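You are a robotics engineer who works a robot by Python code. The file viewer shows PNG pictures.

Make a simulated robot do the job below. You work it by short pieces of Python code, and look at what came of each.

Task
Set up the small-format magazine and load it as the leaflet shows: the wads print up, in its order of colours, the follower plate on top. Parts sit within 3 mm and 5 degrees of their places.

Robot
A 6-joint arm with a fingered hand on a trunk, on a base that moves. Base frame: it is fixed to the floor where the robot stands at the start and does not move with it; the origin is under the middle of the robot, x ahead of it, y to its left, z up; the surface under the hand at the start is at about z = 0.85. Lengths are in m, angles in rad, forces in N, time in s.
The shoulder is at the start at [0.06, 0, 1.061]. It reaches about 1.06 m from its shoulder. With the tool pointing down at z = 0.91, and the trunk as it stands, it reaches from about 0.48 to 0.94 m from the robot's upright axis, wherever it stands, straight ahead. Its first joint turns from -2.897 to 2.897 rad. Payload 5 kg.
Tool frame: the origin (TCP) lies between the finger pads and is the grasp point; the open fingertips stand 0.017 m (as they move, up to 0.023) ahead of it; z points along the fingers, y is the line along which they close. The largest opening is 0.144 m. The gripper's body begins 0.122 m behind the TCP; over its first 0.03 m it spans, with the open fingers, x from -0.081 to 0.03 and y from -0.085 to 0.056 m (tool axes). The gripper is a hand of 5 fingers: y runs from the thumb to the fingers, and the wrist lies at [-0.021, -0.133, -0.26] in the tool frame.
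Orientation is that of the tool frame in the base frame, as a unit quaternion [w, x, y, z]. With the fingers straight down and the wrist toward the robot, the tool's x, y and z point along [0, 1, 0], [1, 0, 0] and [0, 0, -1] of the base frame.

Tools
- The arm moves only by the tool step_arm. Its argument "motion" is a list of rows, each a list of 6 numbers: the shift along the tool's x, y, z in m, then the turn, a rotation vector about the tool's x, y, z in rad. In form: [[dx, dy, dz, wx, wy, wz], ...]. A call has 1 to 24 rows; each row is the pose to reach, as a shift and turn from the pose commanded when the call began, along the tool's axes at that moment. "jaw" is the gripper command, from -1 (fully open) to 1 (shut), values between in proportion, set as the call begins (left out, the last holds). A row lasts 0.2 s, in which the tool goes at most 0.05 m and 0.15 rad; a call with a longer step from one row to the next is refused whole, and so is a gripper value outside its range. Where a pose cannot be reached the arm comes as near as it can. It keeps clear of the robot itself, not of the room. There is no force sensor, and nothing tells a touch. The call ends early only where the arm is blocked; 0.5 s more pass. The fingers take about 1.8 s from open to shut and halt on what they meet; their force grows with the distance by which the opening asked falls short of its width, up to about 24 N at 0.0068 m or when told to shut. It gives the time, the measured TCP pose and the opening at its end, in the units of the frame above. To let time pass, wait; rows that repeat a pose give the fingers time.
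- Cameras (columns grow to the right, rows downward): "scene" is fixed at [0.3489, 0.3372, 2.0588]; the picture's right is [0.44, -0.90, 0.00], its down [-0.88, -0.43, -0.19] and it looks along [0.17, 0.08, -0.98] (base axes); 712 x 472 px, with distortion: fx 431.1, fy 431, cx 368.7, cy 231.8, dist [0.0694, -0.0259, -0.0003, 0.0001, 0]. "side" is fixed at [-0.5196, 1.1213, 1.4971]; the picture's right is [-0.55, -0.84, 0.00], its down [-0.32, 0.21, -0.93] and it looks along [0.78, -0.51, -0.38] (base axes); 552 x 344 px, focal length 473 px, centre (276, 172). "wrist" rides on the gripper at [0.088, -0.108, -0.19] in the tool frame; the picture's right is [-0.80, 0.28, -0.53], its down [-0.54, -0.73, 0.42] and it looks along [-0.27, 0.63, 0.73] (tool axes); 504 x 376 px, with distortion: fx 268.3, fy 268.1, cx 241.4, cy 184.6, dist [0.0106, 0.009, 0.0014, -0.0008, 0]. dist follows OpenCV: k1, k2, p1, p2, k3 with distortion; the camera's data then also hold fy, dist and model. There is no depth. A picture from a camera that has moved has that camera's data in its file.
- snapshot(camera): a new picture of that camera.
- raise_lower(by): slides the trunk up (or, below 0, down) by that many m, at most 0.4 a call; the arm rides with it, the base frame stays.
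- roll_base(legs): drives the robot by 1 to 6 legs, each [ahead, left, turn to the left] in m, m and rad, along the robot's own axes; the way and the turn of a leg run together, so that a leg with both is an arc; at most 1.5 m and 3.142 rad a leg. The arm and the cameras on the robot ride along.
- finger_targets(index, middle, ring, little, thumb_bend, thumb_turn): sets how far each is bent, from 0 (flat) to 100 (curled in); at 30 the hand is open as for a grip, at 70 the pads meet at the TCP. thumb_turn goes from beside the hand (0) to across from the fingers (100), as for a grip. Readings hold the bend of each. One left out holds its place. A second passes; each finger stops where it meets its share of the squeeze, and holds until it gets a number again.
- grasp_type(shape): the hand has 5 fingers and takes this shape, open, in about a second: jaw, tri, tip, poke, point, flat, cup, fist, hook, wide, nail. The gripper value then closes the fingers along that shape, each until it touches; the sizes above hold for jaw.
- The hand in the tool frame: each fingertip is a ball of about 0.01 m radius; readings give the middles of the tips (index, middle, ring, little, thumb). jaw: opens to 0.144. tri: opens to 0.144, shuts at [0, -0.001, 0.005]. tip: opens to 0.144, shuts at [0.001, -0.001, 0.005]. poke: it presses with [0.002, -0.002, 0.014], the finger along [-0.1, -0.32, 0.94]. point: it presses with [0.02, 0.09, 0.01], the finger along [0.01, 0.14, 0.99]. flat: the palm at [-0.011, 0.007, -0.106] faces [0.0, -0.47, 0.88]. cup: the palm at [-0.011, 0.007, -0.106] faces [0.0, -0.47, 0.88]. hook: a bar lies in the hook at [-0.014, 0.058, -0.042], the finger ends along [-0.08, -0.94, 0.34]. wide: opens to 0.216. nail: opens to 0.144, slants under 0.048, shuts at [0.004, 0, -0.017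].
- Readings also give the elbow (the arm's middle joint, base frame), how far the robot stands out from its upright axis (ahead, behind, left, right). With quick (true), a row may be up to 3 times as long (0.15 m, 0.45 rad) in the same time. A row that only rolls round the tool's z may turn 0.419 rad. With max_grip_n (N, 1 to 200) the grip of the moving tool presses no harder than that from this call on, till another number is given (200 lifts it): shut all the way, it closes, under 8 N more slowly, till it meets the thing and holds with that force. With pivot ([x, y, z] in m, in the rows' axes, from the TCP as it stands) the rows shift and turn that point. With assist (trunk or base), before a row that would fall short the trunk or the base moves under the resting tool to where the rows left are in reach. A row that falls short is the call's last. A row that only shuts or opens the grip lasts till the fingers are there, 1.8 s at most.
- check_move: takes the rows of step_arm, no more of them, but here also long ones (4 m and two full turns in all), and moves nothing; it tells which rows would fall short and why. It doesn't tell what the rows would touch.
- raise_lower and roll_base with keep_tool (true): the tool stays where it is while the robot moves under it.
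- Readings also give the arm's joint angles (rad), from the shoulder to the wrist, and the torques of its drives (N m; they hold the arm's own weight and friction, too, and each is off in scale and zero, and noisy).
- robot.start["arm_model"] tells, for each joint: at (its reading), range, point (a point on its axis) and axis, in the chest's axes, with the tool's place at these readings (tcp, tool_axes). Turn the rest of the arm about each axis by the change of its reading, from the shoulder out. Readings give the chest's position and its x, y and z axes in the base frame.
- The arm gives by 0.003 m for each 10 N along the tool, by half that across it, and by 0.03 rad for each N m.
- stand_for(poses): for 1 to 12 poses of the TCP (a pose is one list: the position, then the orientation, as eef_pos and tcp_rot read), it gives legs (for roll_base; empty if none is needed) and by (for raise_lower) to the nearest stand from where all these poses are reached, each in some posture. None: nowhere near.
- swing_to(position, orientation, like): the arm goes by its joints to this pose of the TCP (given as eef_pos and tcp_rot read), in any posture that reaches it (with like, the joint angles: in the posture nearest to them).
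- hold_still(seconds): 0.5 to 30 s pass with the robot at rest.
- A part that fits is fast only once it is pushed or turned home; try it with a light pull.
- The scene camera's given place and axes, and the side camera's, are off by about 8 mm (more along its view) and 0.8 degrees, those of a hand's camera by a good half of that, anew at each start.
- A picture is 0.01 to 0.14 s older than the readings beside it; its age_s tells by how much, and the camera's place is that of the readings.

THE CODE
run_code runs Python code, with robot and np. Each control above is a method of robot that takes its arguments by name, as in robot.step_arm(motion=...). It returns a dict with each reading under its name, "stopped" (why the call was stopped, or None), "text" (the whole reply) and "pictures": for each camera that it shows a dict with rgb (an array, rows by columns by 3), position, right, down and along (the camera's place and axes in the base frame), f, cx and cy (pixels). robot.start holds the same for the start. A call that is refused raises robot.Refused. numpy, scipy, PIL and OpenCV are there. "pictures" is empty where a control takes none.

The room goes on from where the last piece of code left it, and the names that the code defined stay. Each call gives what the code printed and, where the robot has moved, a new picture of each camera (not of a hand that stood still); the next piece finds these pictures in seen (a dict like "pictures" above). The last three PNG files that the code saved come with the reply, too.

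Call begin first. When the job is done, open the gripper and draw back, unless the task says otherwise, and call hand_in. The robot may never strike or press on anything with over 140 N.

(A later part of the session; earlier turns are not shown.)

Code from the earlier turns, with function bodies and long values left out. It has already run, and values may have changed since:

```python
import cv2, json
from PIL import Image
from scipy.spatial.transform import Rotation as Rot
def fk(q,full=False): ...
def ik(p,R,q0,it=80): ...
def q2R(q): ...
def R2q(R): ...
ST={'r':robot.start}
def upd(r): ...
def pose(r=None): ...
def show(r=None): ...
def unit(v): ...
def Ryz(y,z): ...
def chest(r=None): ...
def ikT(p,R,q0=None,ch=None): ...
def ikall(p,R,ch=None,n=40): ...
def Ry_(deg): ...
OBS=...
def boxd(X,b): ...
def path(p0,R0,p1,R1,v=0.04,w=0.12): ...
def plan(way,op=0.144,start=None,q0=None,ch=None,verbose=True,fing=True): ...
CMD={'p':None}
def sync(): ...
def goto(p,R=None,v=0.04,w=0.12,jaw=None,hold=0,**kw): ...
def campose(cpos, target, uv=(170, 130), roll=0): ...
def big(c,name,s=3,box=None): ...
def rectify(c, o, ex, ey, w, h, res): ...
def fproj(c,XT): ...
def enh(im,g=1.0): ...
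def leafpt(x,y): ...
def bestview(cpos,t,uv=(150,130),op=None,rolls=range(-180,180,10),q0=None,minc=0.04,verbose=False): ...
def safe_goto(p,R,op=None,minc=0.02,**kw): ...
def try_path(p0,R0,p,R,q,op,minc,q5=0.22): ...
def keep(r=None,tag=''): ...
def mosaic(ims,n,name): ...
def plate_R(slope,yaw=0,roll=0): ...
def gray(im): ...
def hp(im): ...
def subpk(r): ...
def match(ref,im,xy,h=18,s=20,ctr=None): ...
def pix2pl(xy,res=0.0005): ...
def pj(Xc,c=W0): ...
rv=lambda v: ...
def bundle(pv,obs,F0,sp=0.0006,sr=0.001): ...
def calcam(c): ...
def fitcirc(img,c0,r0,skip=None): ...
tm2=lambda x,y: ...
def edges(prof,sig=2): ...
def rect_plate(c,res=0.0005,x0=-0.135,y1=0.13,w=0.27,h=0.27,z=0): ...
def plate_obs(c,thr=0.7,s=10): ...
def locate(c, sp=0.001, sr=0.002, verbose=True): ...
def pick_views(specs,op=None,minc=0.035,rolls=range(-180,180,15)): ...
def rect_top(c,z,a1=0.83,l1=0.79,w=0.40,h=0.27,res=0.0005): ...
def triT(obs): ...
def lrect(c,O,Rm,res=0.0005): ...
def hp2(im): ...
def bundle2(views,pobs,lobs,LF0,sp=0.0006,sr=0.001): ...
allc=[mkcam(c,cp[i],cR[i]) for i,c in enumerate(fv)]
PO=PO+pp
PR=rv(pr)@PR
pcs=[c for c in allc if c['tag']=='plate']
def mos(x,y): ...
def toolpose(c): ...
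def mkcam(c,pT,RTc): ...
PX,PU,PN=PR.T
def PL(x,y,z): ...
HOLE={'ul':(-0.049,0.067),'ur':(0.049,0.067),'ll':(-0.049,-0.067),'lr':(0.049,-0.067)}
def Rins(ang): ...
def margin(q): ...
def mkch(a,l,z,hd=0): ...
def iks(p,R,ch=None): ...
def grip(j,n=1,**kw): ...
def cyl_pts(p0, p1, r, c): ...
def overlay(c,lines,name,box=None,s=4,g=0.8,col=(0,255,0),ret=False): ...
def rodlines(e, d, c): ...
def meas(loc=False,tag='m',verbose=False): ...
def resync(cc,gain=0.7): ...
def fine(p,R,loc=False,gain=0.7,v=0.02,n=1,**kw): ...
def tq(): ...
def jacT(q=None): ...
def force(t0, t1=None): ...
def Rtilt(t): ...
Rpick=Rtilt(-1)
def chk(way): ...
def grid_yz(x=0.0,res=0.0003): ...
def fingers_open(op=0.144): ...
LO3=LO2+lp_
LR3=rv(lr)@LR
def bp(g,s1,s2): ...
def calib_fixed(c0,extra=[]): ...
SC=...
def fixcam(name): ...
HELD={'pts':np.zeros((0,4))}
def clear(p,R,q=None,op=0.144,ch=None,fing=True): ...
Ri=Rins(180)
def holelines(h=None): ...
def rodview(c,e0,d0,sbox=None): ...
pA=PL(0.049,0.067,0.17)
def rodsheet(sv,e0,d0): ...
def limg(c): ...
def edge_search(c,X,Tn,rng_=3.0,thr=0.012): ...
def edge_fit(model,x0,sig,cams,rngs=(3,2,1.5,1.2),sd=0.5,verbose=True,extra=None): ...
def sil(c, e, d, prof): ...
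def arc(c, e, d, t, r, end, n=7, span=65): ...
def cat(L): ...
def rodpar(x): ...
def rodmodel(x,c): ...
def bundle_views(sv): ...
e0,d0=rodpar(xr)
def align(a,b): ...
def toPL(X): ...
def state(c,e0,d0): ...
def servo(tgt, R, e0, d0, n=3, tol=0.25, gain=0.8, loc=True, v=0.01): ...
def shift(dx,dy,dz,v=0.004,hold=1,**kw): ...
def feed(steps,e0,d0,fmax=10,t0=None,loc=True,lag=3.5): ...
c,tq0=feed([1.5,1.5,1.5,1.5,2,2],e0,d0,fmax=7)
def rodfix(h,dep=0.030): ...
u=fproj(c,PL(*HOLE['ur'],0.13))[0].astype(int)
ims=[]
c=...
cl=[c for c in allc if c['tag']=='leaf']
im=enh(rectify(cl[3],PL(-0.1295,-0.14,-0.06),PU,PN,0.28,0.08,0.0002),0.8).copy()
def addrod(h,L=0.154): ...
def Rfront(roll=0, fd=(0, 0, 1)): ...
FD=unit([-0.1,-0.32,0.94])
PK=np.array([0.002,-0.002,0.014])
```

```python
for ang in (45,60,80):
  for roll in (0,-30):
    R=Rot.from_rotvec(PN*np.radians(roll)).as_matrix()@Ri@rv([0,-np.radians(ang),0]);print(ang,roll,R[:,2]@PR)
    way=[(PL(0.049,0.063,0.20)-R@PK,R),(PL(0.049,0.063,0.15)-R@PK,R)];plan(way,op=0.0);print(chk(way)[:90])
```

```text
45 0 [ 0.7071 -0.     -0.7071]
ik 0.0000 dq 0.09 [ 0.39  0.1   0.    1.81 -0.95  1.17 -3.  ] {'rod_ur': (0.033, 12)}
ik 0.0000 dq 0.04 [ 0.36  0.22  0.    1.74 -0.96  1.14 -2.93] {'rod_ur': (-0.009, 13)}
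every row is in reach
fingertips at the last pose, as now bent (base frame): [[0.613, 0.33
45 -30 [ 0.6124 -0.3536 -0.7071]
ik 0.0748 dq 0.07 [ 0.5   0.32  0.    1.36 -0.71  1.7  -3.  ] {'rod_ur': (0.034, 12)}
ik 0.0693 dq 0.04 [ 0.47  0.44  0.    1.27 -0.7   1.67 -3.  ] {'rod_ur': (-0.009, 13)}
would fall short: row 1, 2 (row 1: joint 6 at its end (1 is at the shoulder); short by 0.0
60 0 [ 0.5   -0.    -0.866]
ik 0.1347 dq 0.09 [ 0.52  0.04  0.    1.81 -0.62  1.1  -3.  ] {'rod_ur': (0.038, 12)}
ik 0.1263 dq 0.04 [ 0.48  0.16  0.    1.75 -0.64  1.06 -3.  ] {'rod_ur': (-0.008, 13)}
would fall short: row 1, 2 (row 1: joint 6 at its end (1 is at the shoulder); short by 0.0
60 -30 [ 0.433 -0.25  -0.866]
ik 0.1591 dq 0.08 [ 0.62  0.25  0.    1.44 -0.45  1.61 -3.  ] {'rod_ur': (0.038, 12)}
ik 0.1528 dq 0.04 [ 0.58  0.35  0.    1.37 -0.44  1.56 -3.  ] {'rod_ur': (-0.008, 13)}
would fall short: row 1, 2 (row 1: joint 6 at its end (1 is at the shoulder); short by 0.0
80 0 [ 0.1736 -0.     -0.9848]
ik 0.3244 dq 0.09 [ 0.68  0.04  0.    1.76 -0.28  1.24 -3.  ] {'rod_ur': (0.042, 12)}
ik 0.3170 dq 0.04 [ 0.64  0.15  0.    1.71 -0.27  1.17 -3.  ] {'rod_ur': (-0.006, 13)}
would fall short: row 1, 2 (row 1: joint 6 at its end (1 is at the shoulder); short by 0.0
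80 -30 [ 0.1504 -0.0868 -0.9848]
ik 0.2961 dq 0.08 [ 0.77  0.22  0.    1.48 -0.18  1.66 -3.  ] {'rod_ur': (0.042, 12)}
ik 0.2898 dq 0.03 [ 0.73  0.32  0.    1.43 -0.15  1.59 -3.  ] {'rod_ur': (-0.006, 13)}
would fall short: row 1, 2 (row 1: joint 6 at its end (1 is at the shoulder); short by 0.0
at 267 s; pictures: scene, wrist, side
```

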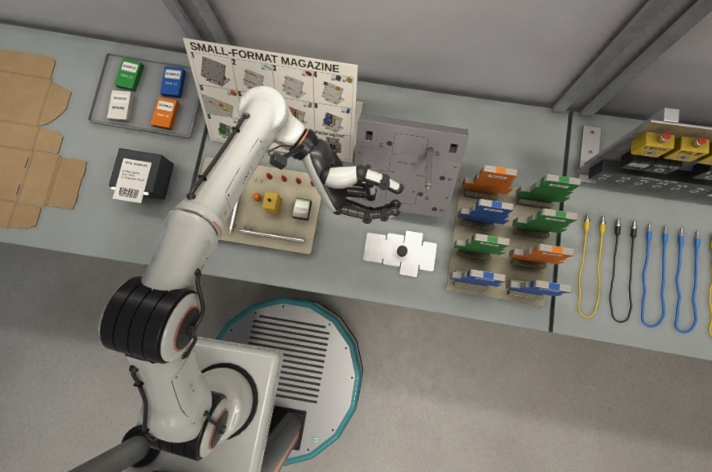

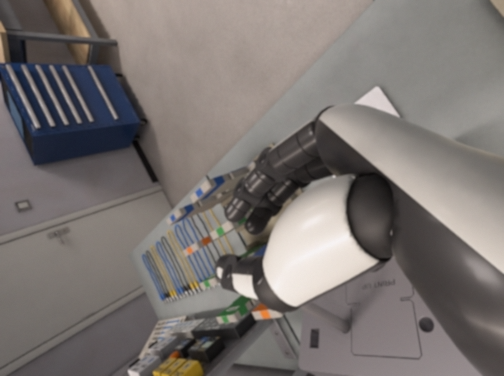

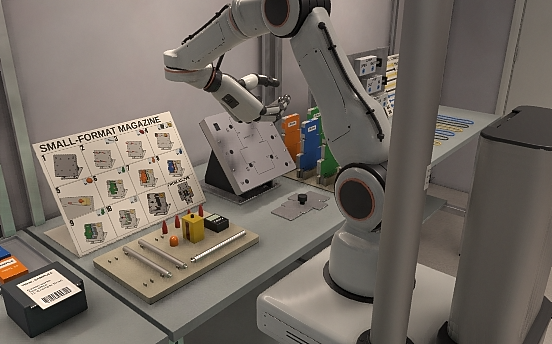

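```python
r=upd(robot.grasp_type(shape='poke'));PB=np.array(r['fingertips'][0]);print(PB)
R=Rot.from_rotvec(PN*np.radians(15)).as_matrix()@Ri@rv([0,-np.radians(45),0])
safe_goto(PL(0.049,0.0645,0.20)-R@PB,R,op=0.0,minc=0.01)
dz_=R.T@PN
c=servo((0.049,0.0645,0.170),R,PB,dz_,n=1)
u=fproj(c,PL(0.049,0.063,0.14))[0].astype(int);bx=(u[0]-45,u[1]-45,u[0]+55,u[1]+45)
ims=[overlay(c,rodlines(*rodfix('ur'),c),'',bx,6,ret=True)]
c,tq0=feed([2]*16,PB,dz_,fmax=28,lag=20)
ims.append(overlay(c,rodlines(*rodfix('ur'),c),'',bx,6,ret=True));print(c['tips'][0])
c=servo((0.049,0.0645,0.170),R,PB,dz_,n=0)
ims.append(overlay(c,rodlines(*rodfix('ur'),c),'',bx,6,ret=True));mosaic(ims,3,'a.png')
```

```text
[0.0021 0.0098 0.0069]
locate n=8 dp [ 0.68 -0.41 -0.08] dr [-0.03 -0.02 -0.  ] rms 0.07
 err [ 1.76 -1.63 -1.35] tilt [ 0.14 -0.01]
 err [-0.53  0.45 -0.49] tilt [0.17 0.02]
e [ 49.   64.9 167.7] tilt [0.2 0. ] F [0. 0. 0.] lag 0.0 op 0.0
e [ 49.   64.8 166.6] tilt [ 0.2 -0. ] F [-0.2 -0.2  0.4] lag 1.0 op 0.0
e [ 48.3  65.  164.2] tilt [0.2 0. ] F [ 0.7 -0.1 -0.2] lag 0.5 op 0.0
e [ 48.2  65.4 162. ] tilt [0.1 0. ] F [ 0.3  0.  -0.6] lag 0.3 op 0.0
e [ 49.2  65.2 159.3] tilt [0.1 0. ] F [ 1.3 -0.  -1.7] lag -0.4 op 0.0
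e [ 49.   64.6 157.9] tilt [0.1 0. ] F [ 0.8 -0.1 -1. ] lag 0.2 op 0.0
e [ 49.1  65.3 156. ] tilt [0.1 0. ] F [ 1.4  0.  -2.2] lag 0.3 op 0.0
e [ 48.9  65.3 153.5] tilt [0.1 0.1] F [ 1.5  0.1 -2.4] lag -0.2 op 0.0
e [ 49.4  65.3 151.7] tilt [0.2 0. ] F [ 1.5 -0.1 -2.2] lag -0.0 op 0.0
e [ 49.4  65.2 149.1] tilt [0.2 0.1] F [ 2.1 -0.2 -2.6] lag -0.5 op 0.0
e [ 49.7  64.9 147. ] tilt [0.2 0. ] F [ 2.3 -0.2 -3.5] lag -0.6 op 0.0
e [ 49.5  64.7 145.2] tilt [ 0.2 -0. ] F [ 2.7  0.  -3.8] lag -0.4 op 0.0
e [ 49.4  65.3 143.2] tilt [0.1 0.1] F [ 2.8  0.1 -4. ] lag -0.4 op 0.0
e [ 49.   64.6 141.5] tilt [0.1 0. ] F [ 2.3 -0.3 -3.8] lag -0.2 op 0.0
e [ 49.   65.  139.1] tilt [0.1 0. ] F [ 2.5 -0.1 -4. ] lag -0.6 op 0.0
e [ 49.1  65.7 137.3] tilt [0.1 0. ] F [ 3.3  0.2 -5. ] lag -0.4 op 0.0
[ 0.0056 -0.0139 -0.0019]
locate n=8 dp [ 0.03 -0.41 -0.58] dr [-0.04  0.01  0.03] rms 0.08
 err [ 1.03 -1.46 -1.  ] tilt [0.18 0.03]
at 289 s; pictures: scene, wrist, side, a.png
```

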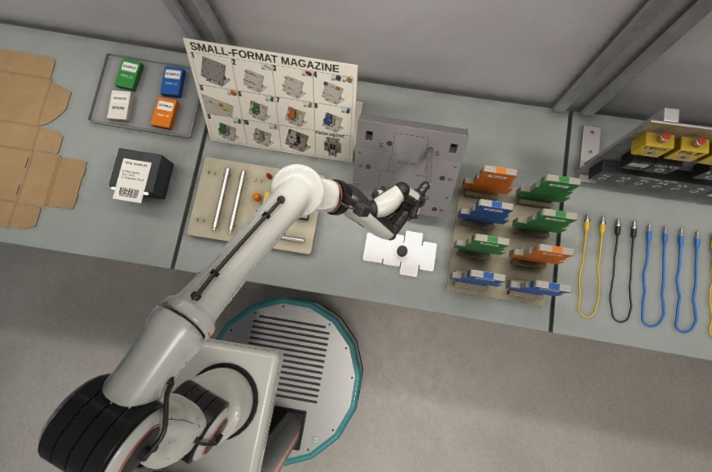

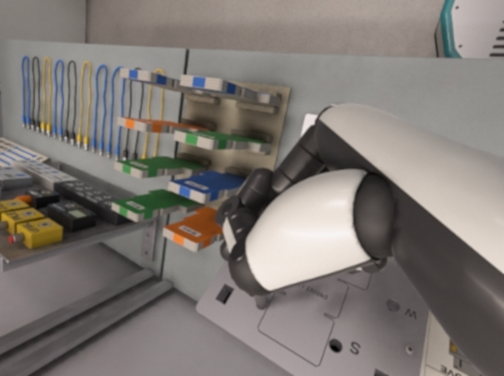

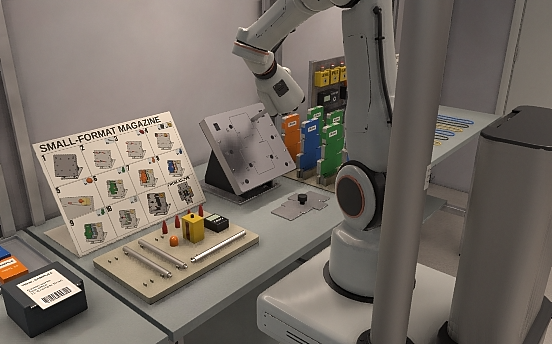

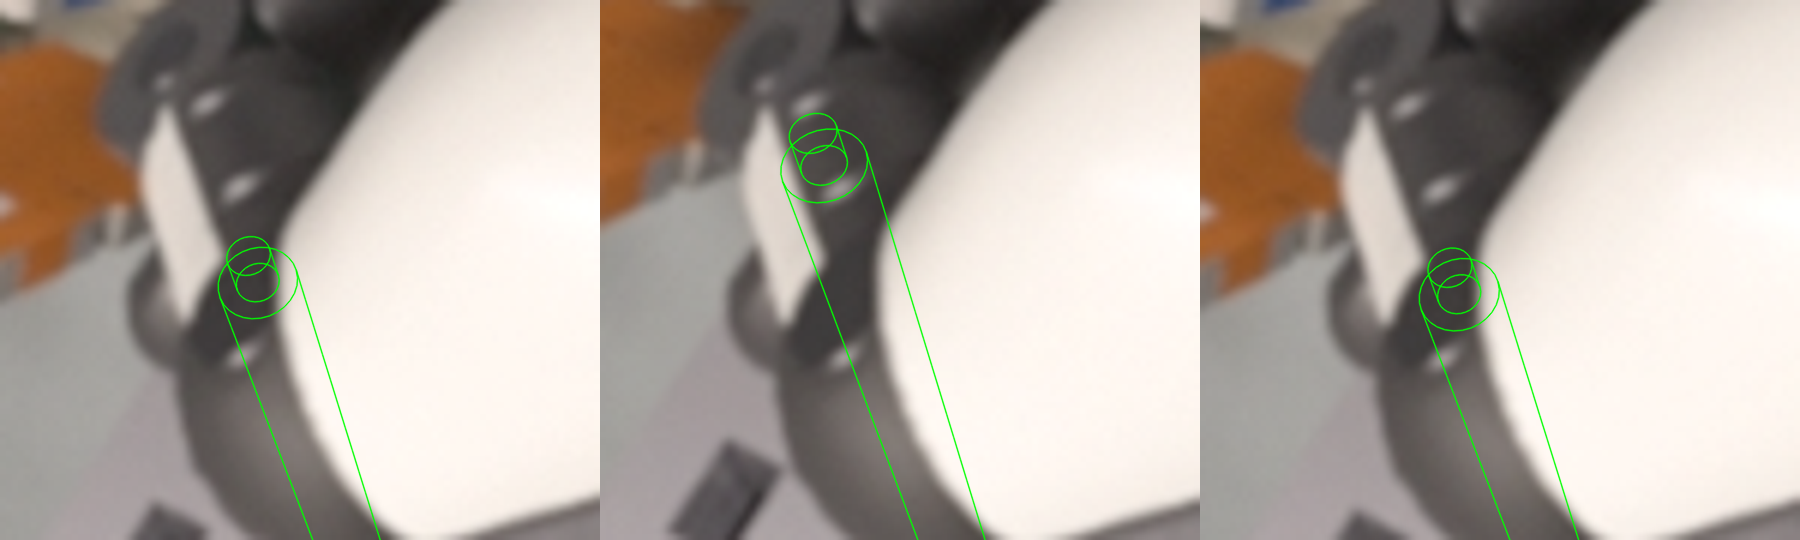

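```python
shift(0,0,15);r=upd(robot.hold_still(seconds=1));PB=np.array(r['fingertips'][0]);print(r['fingertips'],r['bend'])
c=servo((0.049,0.0645,0.168),R,PB,dz_,n=1)
c,tq0=feed([2]*14,PB,dz_,fmax=26,lag=14)
print(c['tips'][0]);s=fixcam('scene');u=fproj(s,PL(0.049,0.063,0.12))[0].astype(int)
ims=[overlay(s,rodlines(*rodfix('ur'),s),'',(u[0]-30,u[1]-35,u[0]+30,u[1]+35),10,ret=True)]
c=servo((0.049,0.0645,0.18),R,PB,dz_,n=0)
shift(-50,-30,10,v=0.02);c=meas(True);s=fixcam('scene')
ims.append(overlay(s,rodlines(*rodfix('ur'),s),'',(u[0]-30,u[1]-35,u[0]+30,u[1]+35),10,ret=True));mosaic(ims,2,'b.png')
u=fproj(c,PL(0.049,0.063,0.10))[0].astype(int);overlay(c,rodlines(*rodfix('ur'),c),'a.png',(u[0]-55,u[1]-55,u[0]+55,u[1]+55),8)
```

```text
[[0.0056, -0.0139, -0.0019], [-0.0126, -0.0046, -0.0666], [-0.0361, -0.0104, -0.077], [-0.0533, -0.0118, -0.0863], [0.0243, 0.0165, -0.0566]] [74.0, 93.0, 95.0, 96.0, 100.0, 84.0]
locate n=9 dp [-0.21  0.25 -0.81] dr [-0.03  0.02 -0.01] rms 0.11
 err [ 1.14 -1.14 -0.09] tilt [ 0.1  -0.02]
 err [ 0.47 -0.5  -0.78] tilt [ 0.14 -0.03]
e [ 49.5  64.7 165.2] tilt [ 0.1 -0. ] F [0. 0. 0.] lag 0.0 op 0.0
e [ 49.7  63.9 163.4] tilt [0.1 0. ] F [ 0.5  0.1 -2.2] lag 0.2 op 0.0
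e [ 49.7  64.5 161.7] tilt [ 0.1 -0. ] F [-1.7  0.1  0.1] lag 0.5 op 0.0
e [ 49.5  66.7 162.5] tilt [ 0.1 -0.4] F [ 1.5 10.   4.6] lag 3.3 op 0.0
e [ 49.9  63.4 156.9] tilt [ 0.2 -0.1] F [ 0.8  0.  -1.6] lag -0.3 op 0.0
e [ 50.   64.  156.2] tilt [ 0.1 -0. ] F [ 1.6  0.1 -3.6] lag 1.0 op 0.0
e [ 49.4  63.3 153.1] tilt [0.2 0. ] F [ 1.2 -0.6 -1.8] lag -0.1 op 0.0
e [ 49.5  63.8 151.6] tilt [0.1 0. ] F [ 0.9 -0.5 -1.9] lag 0.4 op 0.0
e [ 49.8  64.3 149.4] tilt [ 0.1 -0.1] F [ 1.2 -0.3 -2. ] lag 0.2 op 0.0
e [ 50.4  63.9 147.7] tilt [ 0.1 -0. ] F [ 2.2  0.1 -3.8] lag 0.5 op 0.0
e [ 50.7  64.7 145.4] tilt [ 0.2 -0. ] F [ 1.8 -0.3 -2.9] lag 0.2 op 0.0
e [ 50.5  64.5 143.8] tilt [0.2 0. ] F [ 1.  -0.3 -3.3] lag 0.6 op 0.0
e [ 50.   64.8 142. ] tilt [ 0.1 -0. ] F [ 1.8 -0.6 -2.9] lag 0.8 op 0.0
e [ 50.6  63.7 139.5] tilt [0.2 0. ] F [ 3.2 -0.6 -5.2] lag 0.3 op 0.0
[ 0.003  -0.0004  0.0043]
locate n=4 dp [ 0.21 -0.22 -0.32] dr [-0.03  0.01  0.02] rms 0.05
 err [ 2.48 -2.05 -0.31] tilt [ 0.32 -0.1 ]
at 305 s; pictures: scene, wrist, side, b.png, a.png
```

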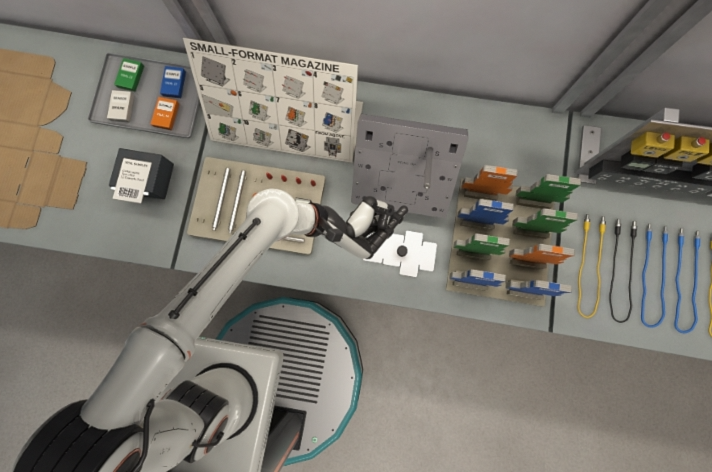

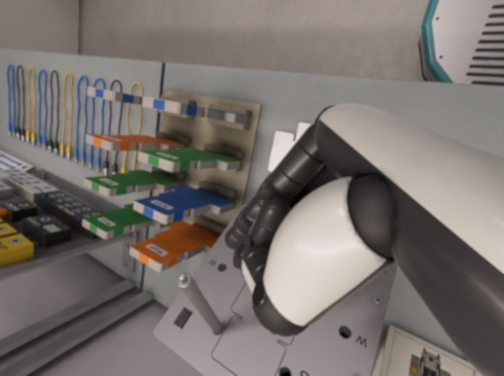

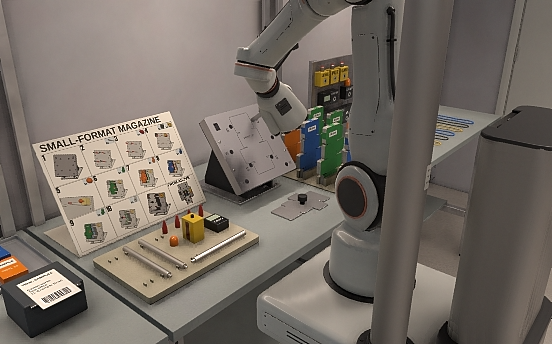

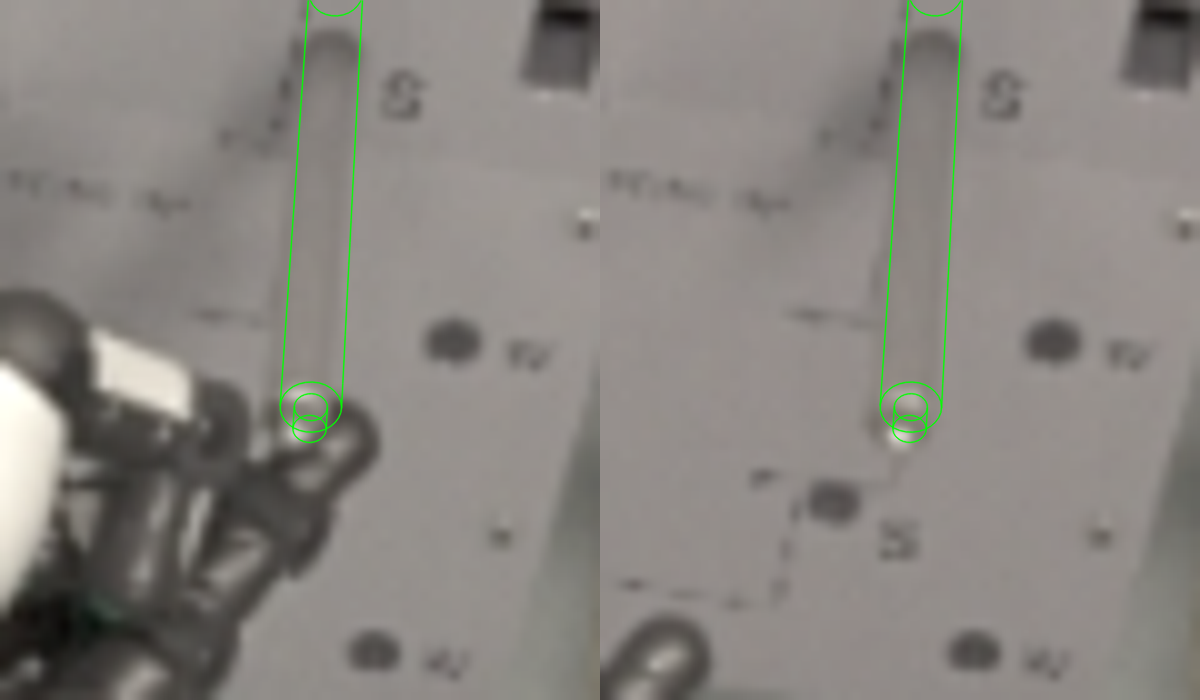

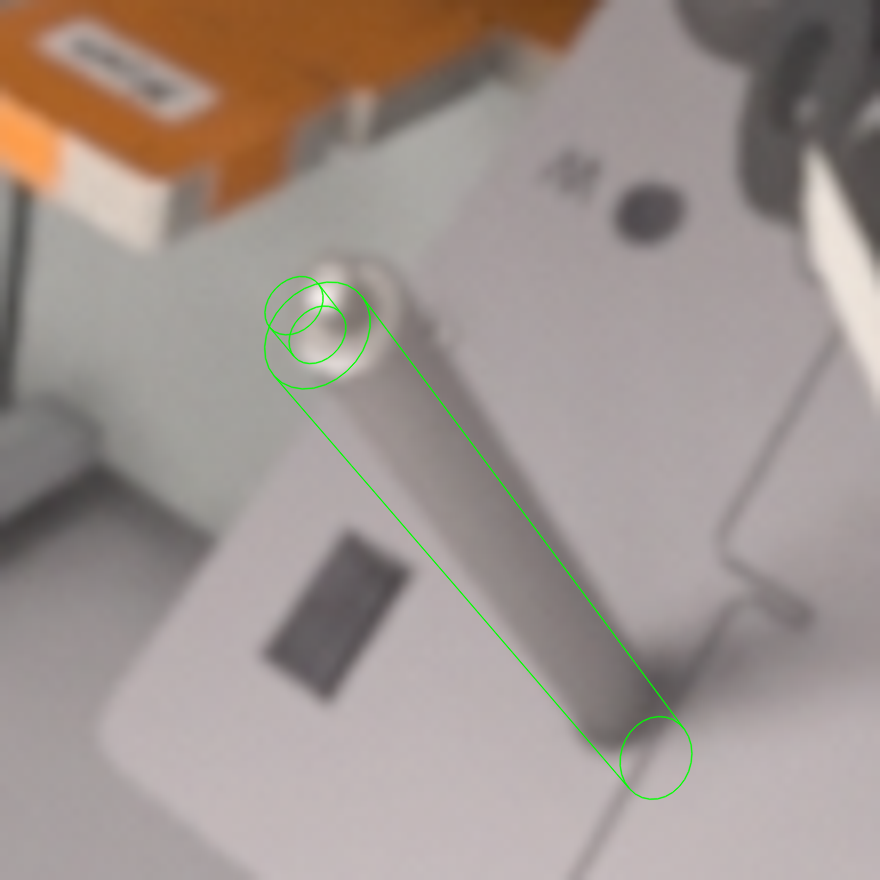

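```python
upd(robot.grasp_type(shape='tri'));grip(0.66,max_grip_n=200)
for p,R in [(np.array([0.62,0.42,1.19]),Ryz([0,0.5,-0.87],[0,-0.87,-0.5])),(np.array([0.64,0.64,1.10]),Rpick)]: safe_goto(p,R,op=0.025)
def drag(l,a0,a1,first=True):
    if first:
        safe_goto([a0,l,0.93],Rpick,op=0.025,minc=0.005);fine(np.array([a0,l,0.90]),Rpick)
    else:
        goto([CMD['p'][0],l,0.891]);goto([a0,l,0.891],v=0.01)
    goto([a0,l,0.887],v=0.008,hold=1)
    r=grip(1.0,max_grip_n=10);print('drag',r['opening'],np.array(r['fingertips'])[[0,1,4],1])
    goto([a1,l,0.887],v=0.008,hold=1);grip(0.66)
drag(0.6855,0.712,0.634);drag(0.6855,0.650,0.6355,False)
goto([0.6355,0.6855,0.92],v=0.015);goto([0.55,0.6855,0.95],hold=1);c=meas()
Image.fromarray(enh(rect_top(c,0.878,a1=0.72,l1=0.78,w=0.2,h=0.27,res=0.00025),0.8)).save('a.png')
```

```text
fine err [ 0.09  0.   -0.1 ] [ 0.15 -0.01  0.15]
drag 0.007 [ 0.0128  0.0138 -0.0163]
drag 0.0074 [ 0.0137  0.012  -0.0167]
at 331 s; pictures: scene, wrist, side, a.png
```

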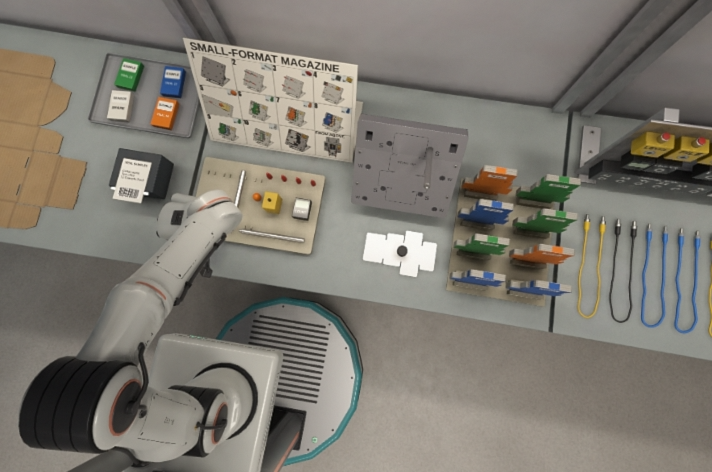

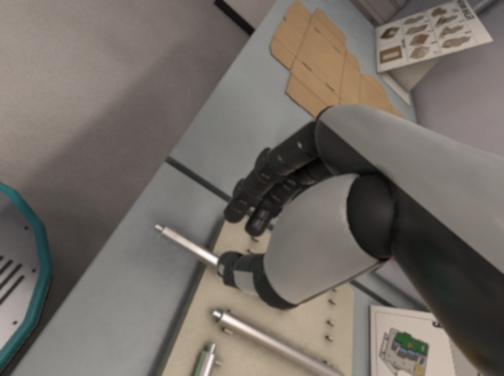

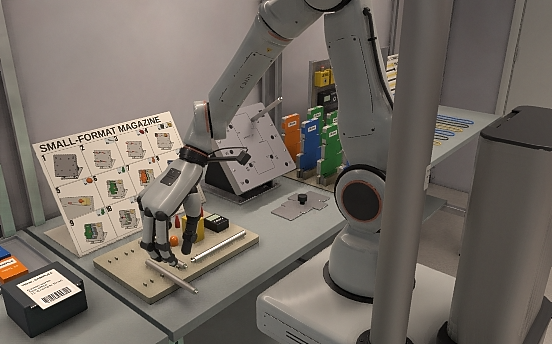

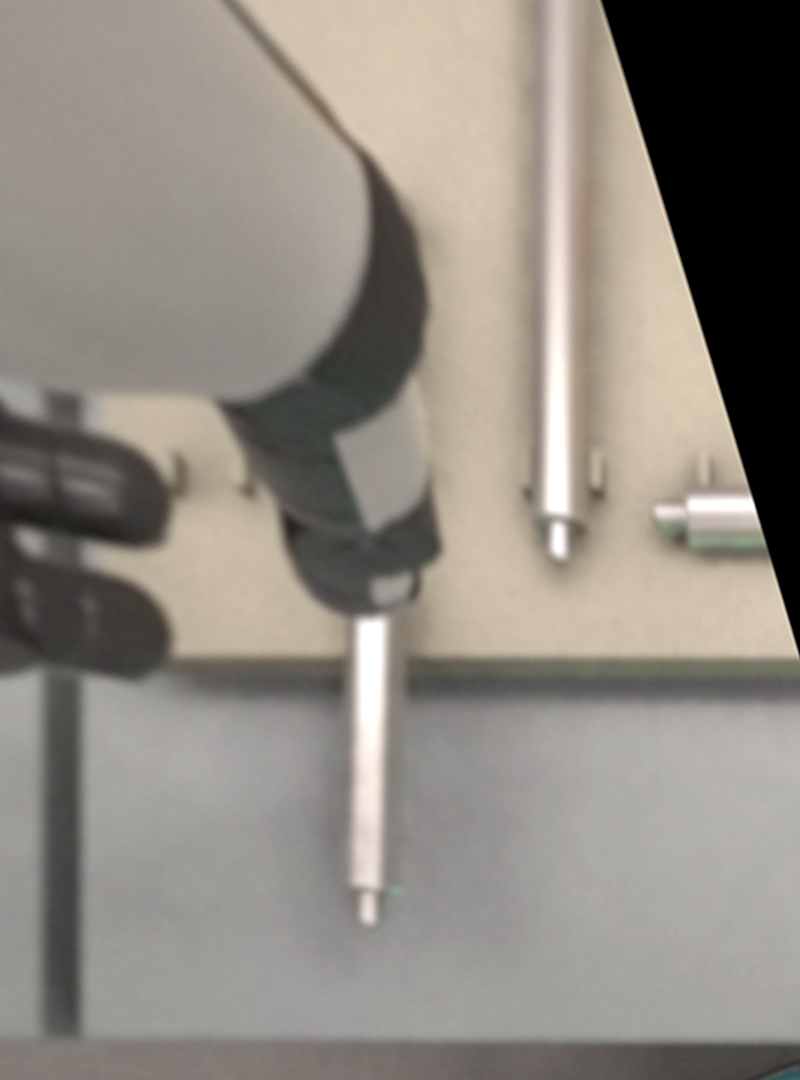

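```python
def pickrod(pg,R,estud,dR):
    fine(pg+[0,0,0.022],R);goto(pg,v=0.008,hold=1)
    r=grip(1.0,max_grip_n=200);c0=meas()
    e0=c0['tR'].T@(estud-dR*0.183-c0['tp']);print('grip',r['opening'],np.array(r['fingertips'])[[0,1,4]].tolist(),e0)
    goto(pg+[0,0,0.015],v=0.005,hold=1);c=meas();print('lifted',ST['r']['opening'],c['tips'][[0,1,4]].tolist())
    if c['tips'][0,1]-c['tips'][4,1]<0.024: raise RuntimeError('lost')
    HELD['pts']=np.array([[x,0,0.003,0.007] for x in np.linspace(-0.135,0.04,8)])
    goto(pg+[0,0,0.11],v=0.02);return e0
def measure_rod(ex,offs=([-0.16,0.22,0.02],[-0.22,0.16,0.0],[-0.2,0.08,0.0],[-0.18,-0.02,0.02],[-0.16,-0.03,0.03])):
    sv=[]
    for off in offs:
        safe_goto(pA+off,Ri,op=0.012,v=0.025,w=0.07,hold=1,minc=0.012);c=meas();sv.append((c,fixcam('scene'),fixcam('side')))
    best=None
    x=edge_fit(rodmodel,[ex,0.003,0.003,-0.002,0.004],[0.001,0.005,0.005,0.003,0.003],bundle_views(sv),rngs=(6,4,3,2,1.5,1.2))
    e0,d0=rodpar(x);rodsheet(sv,e0,d0);return e0,d0,sv
e_=pickrod(np.array([0.5335,0.6865,0.8812]),Rpick,np.array([0.4885,0.6865,0.878]),np.array([-1.,0,0]))
for p,R in [(np.array([0.58,0.62,1.12]),Rpick),(np.array([0.56,0.45,1.19]),Ryz([0,0.5,-0.87],[0,-0.87,-0.5]))]: safe_goto(p,R,op=0.012,v=0.025,w=0.07)
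e0,d0,sv=measure_rod(e_[0]);print(e0,d0)
```

```text
fine err [-0.33 -0.43  0.52] [ 0.11 -0.02  0.02]
grip 0.0113 [[0.0123, 0.0132, 0.0044], [-0.0133, 0.0141, 0.0054], [-0.0002, -0.0161, 0.0035]] [-0.1385  0.0006  0.0035]
lifted 0.0102 [[0.0133, 0.0123, 0.0053], [-0.0133, 0.0141, 0.0054], [0.0001, -0.015, 0.0027]]
fit [-138.43    4.68    9.22   -0.4     3.56] sd [0.52 0.33 0.41 0.33 0.56] n [32, 22, 12, 29, 23, 12, 33, 23, 12, 16, 22, 8, 12, 21, 8] rms 0.25
[-0.1384  0.0047  0.0092] [ 0.9985 -0.0366 -0.0409]
at 353 s; pictures: scene, wrist, side, a.png, b.png, c.png
```

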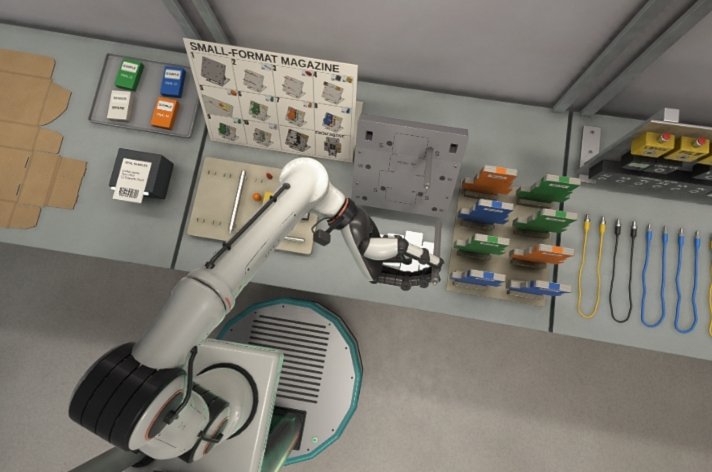

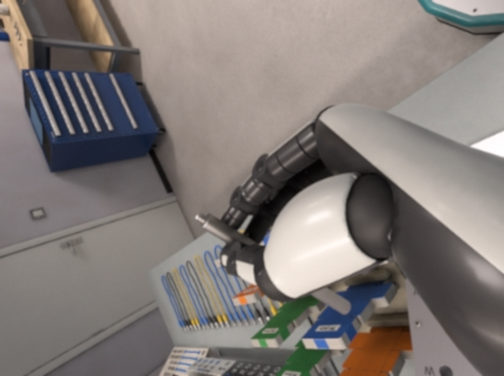

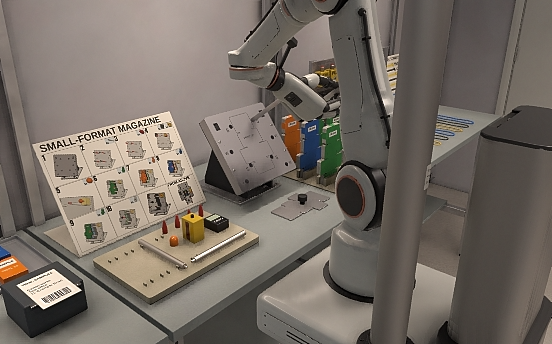

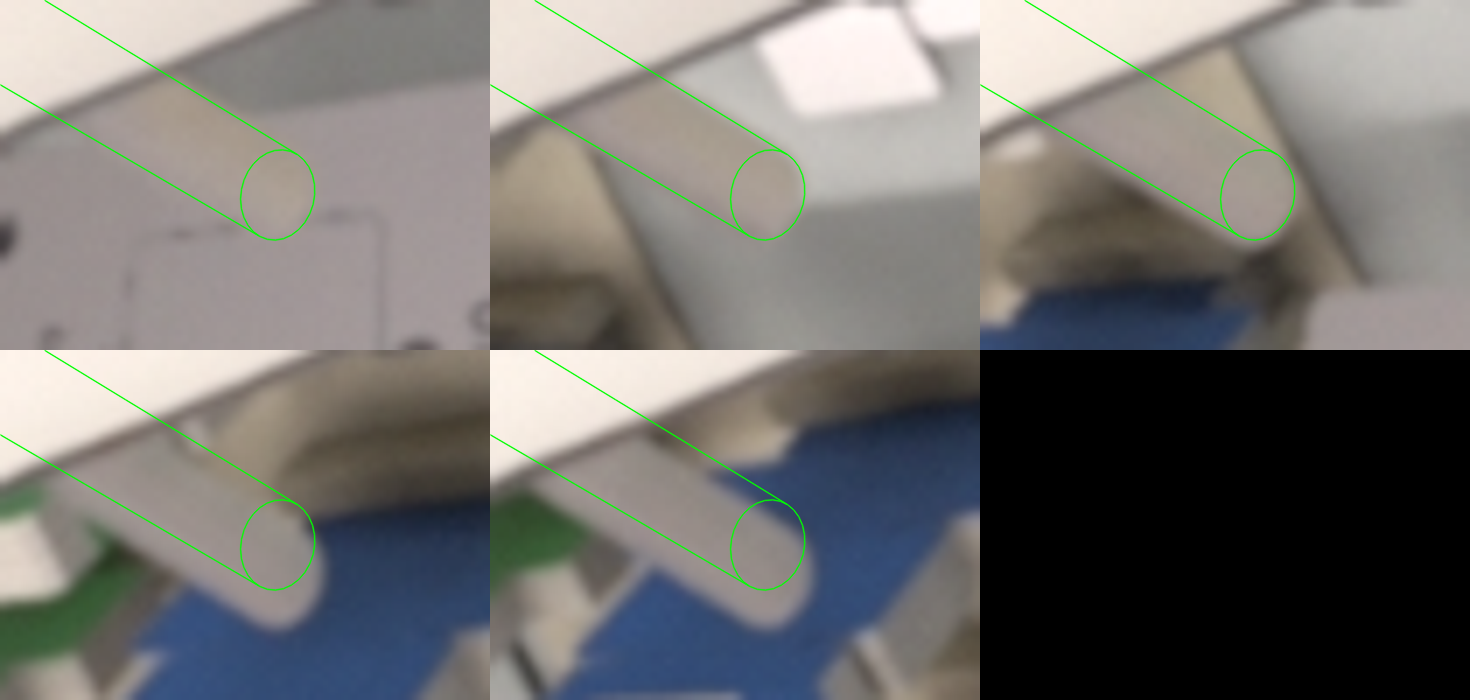

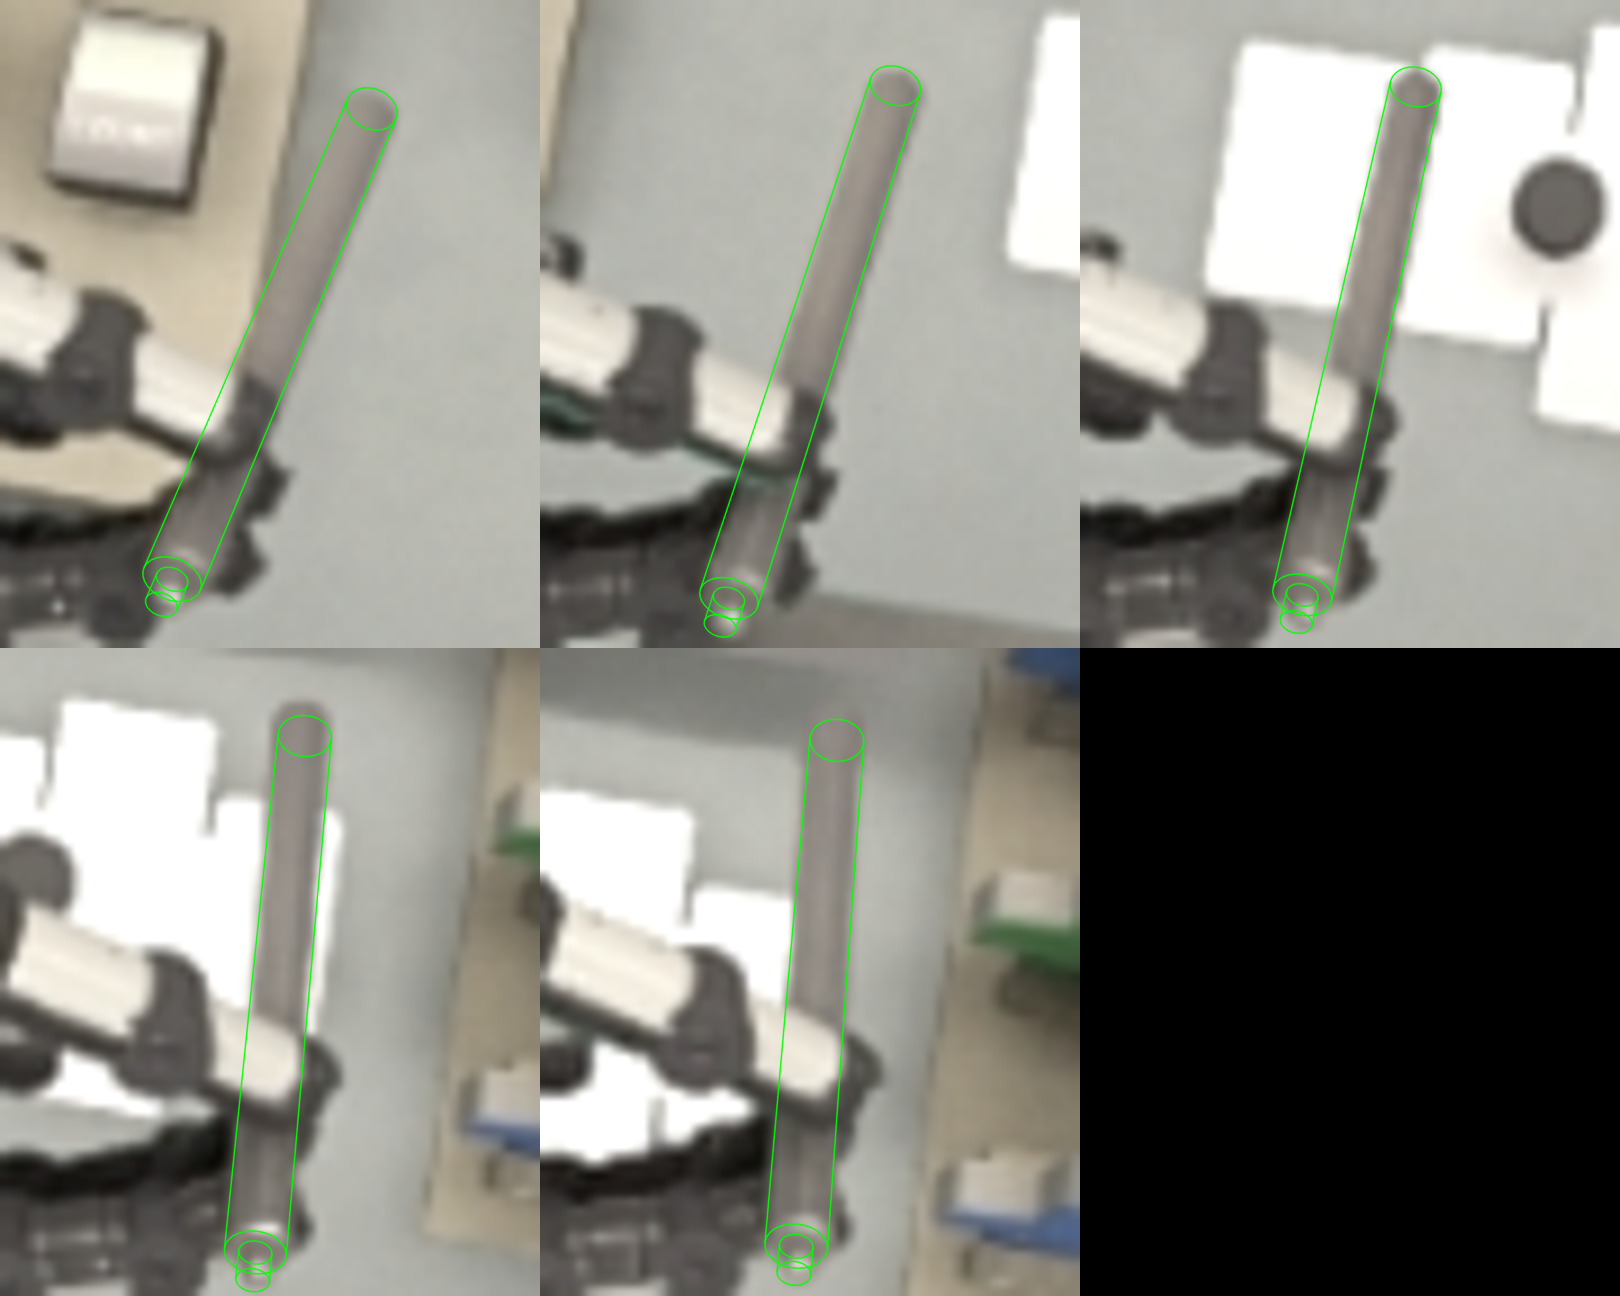

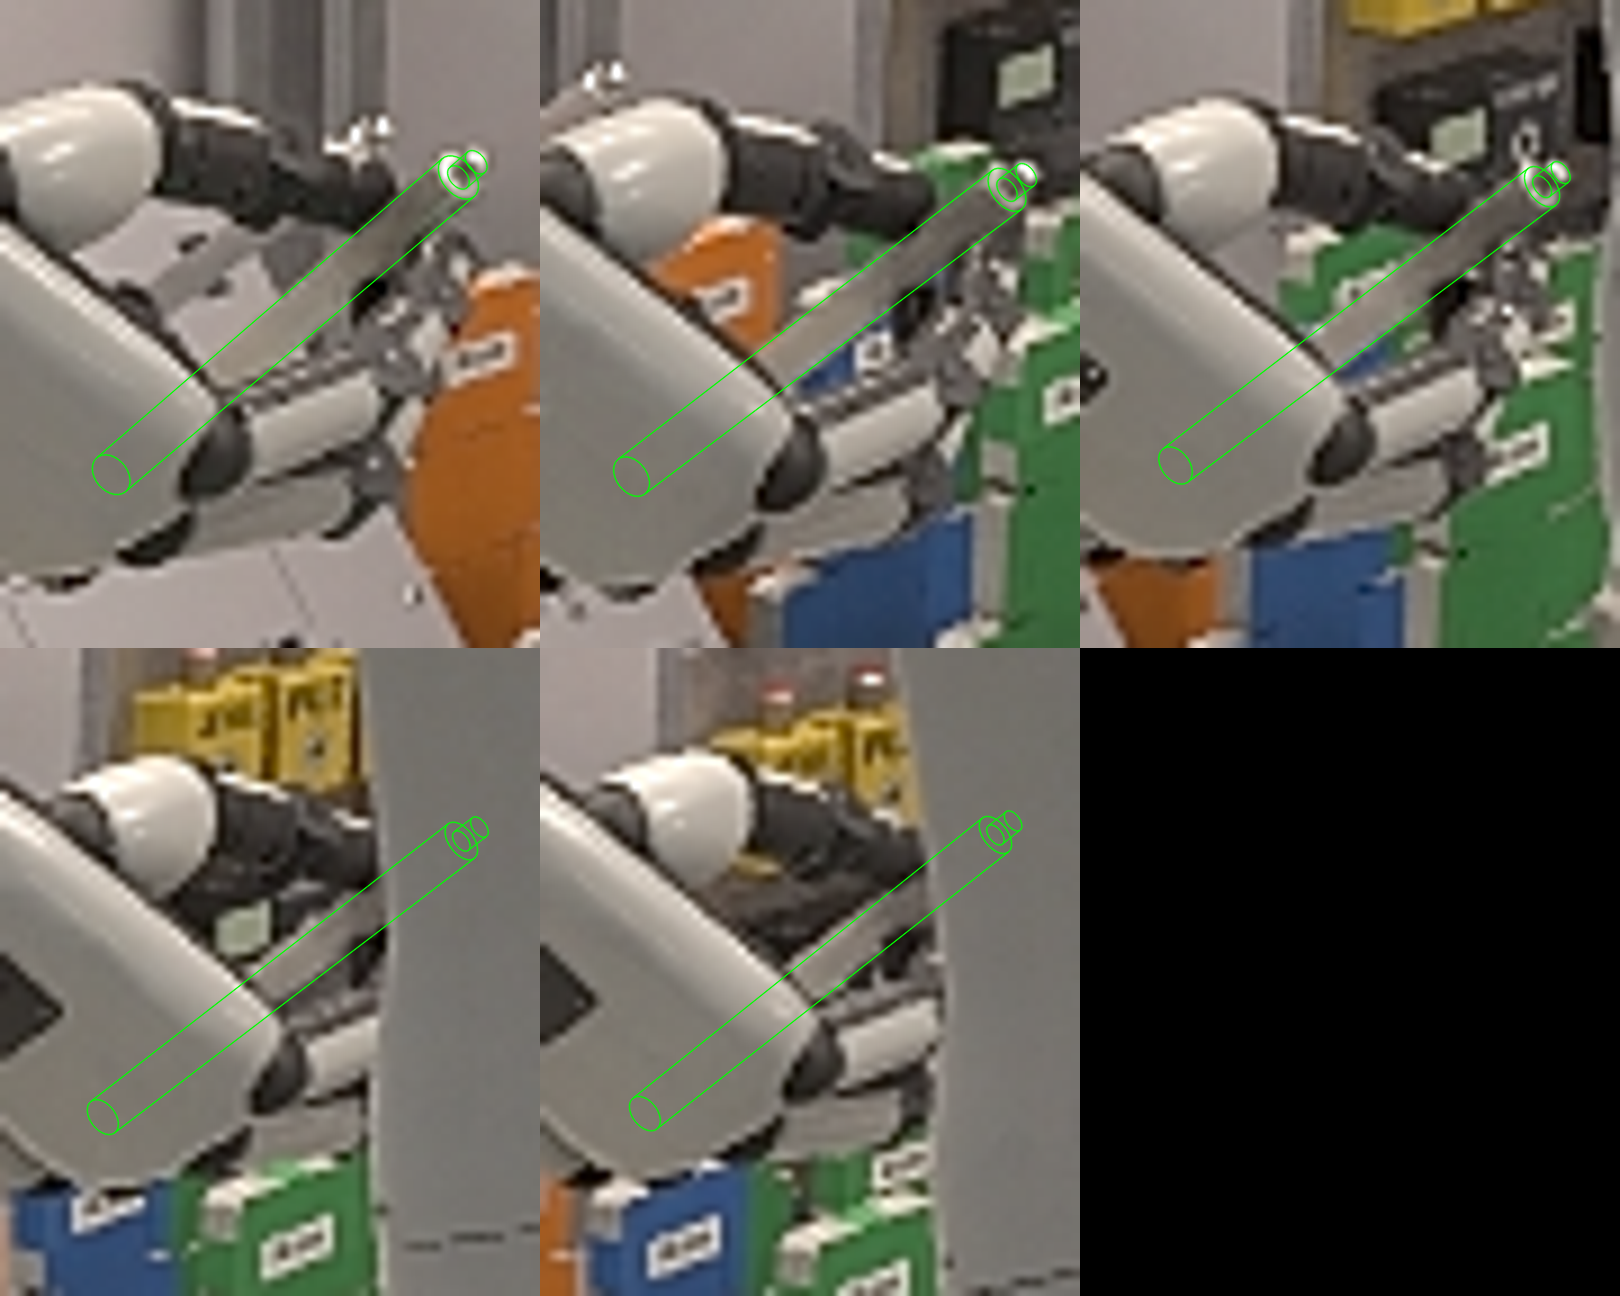

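```python
for c,_,_ in sv:print(c['tips'][[0,1,4]].tolist())
e0,d0,sv=measure_rod(-0.1385,offs=([-0.18,-0.02,0.02],[-0.2,0.08,0.0],[-0.22,0.14,0.0],[-0.19,0.02,0.02],[-0.16,-0.03,0.03]));print(e0,d0)
for c,_,_ in sv:print(c['tips'][[0,1,4]].tolist())
import os;os.remove('c.png')
```

```text
[[0.0133, 0.0123, 0.0053], [-0.0124, 0.0141, 0.0053], [0.0004, -0.0162, 0.0033]]
[[0.0133, 0.0123, 0.0053], [-0.0124, 0.0141, 0.0053], [0.0004, -0.0162, 0.0033]]
[[0.0133, 0.0123, 0.0053], [-0.0124, 0.0141, 0.0053], [0.0004, -0.0162, 0.0033]]
[[0.0119, 0.013, 0.0044], [-0.0132, 0.0123, 0.0053], [0.0004, -0.0162, 0.0033]]
[[0.0119, 0.013, 0.0044], [-0.0132, 0.0123, 0.0053], [0.0004, -0.0162, 0.0033]]
fit [-138.51    1.49    8.51   -0.86    3.78] sd [0.46 0.26 0.38 0.32 0.55] n [23, 23, 7, 30, 23, 12, 35, 23, 12, 36, 23, 12, 33, 22, 8] rms 0.22
[-0.1385  0.0015  0.0085] [ 0.9993 -0.017  -0.0342]
[[0.0119, 0.013, 0.0044], [-0.0132, 0.0123, 0.0053], [0.0, -0.0159, 0.0037]]
[[0.0119, 0.013, 0.0044], [-0.0135, 0.0143, 0.0051], [0.0, -0.0159, 0.0037]]
[[0.0119, 0.013, 0.0044], [-0.0135, 0.0143, 0.0051], [0.0, -0.0159, 0.0037]]
[[0.0119, 0.013, 0.0044], [-0.0135, 0.0143, 0.0051], [0.0, -0.0159, 0.0037]]
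[[0.0119, 0.013, 0.0044], [-0.0135, 0.0143, 0.0051], [0.0, -0.0159, 0.0037]]
at 359 s; pictures: scene, wrist, side, a.png, b.png
```

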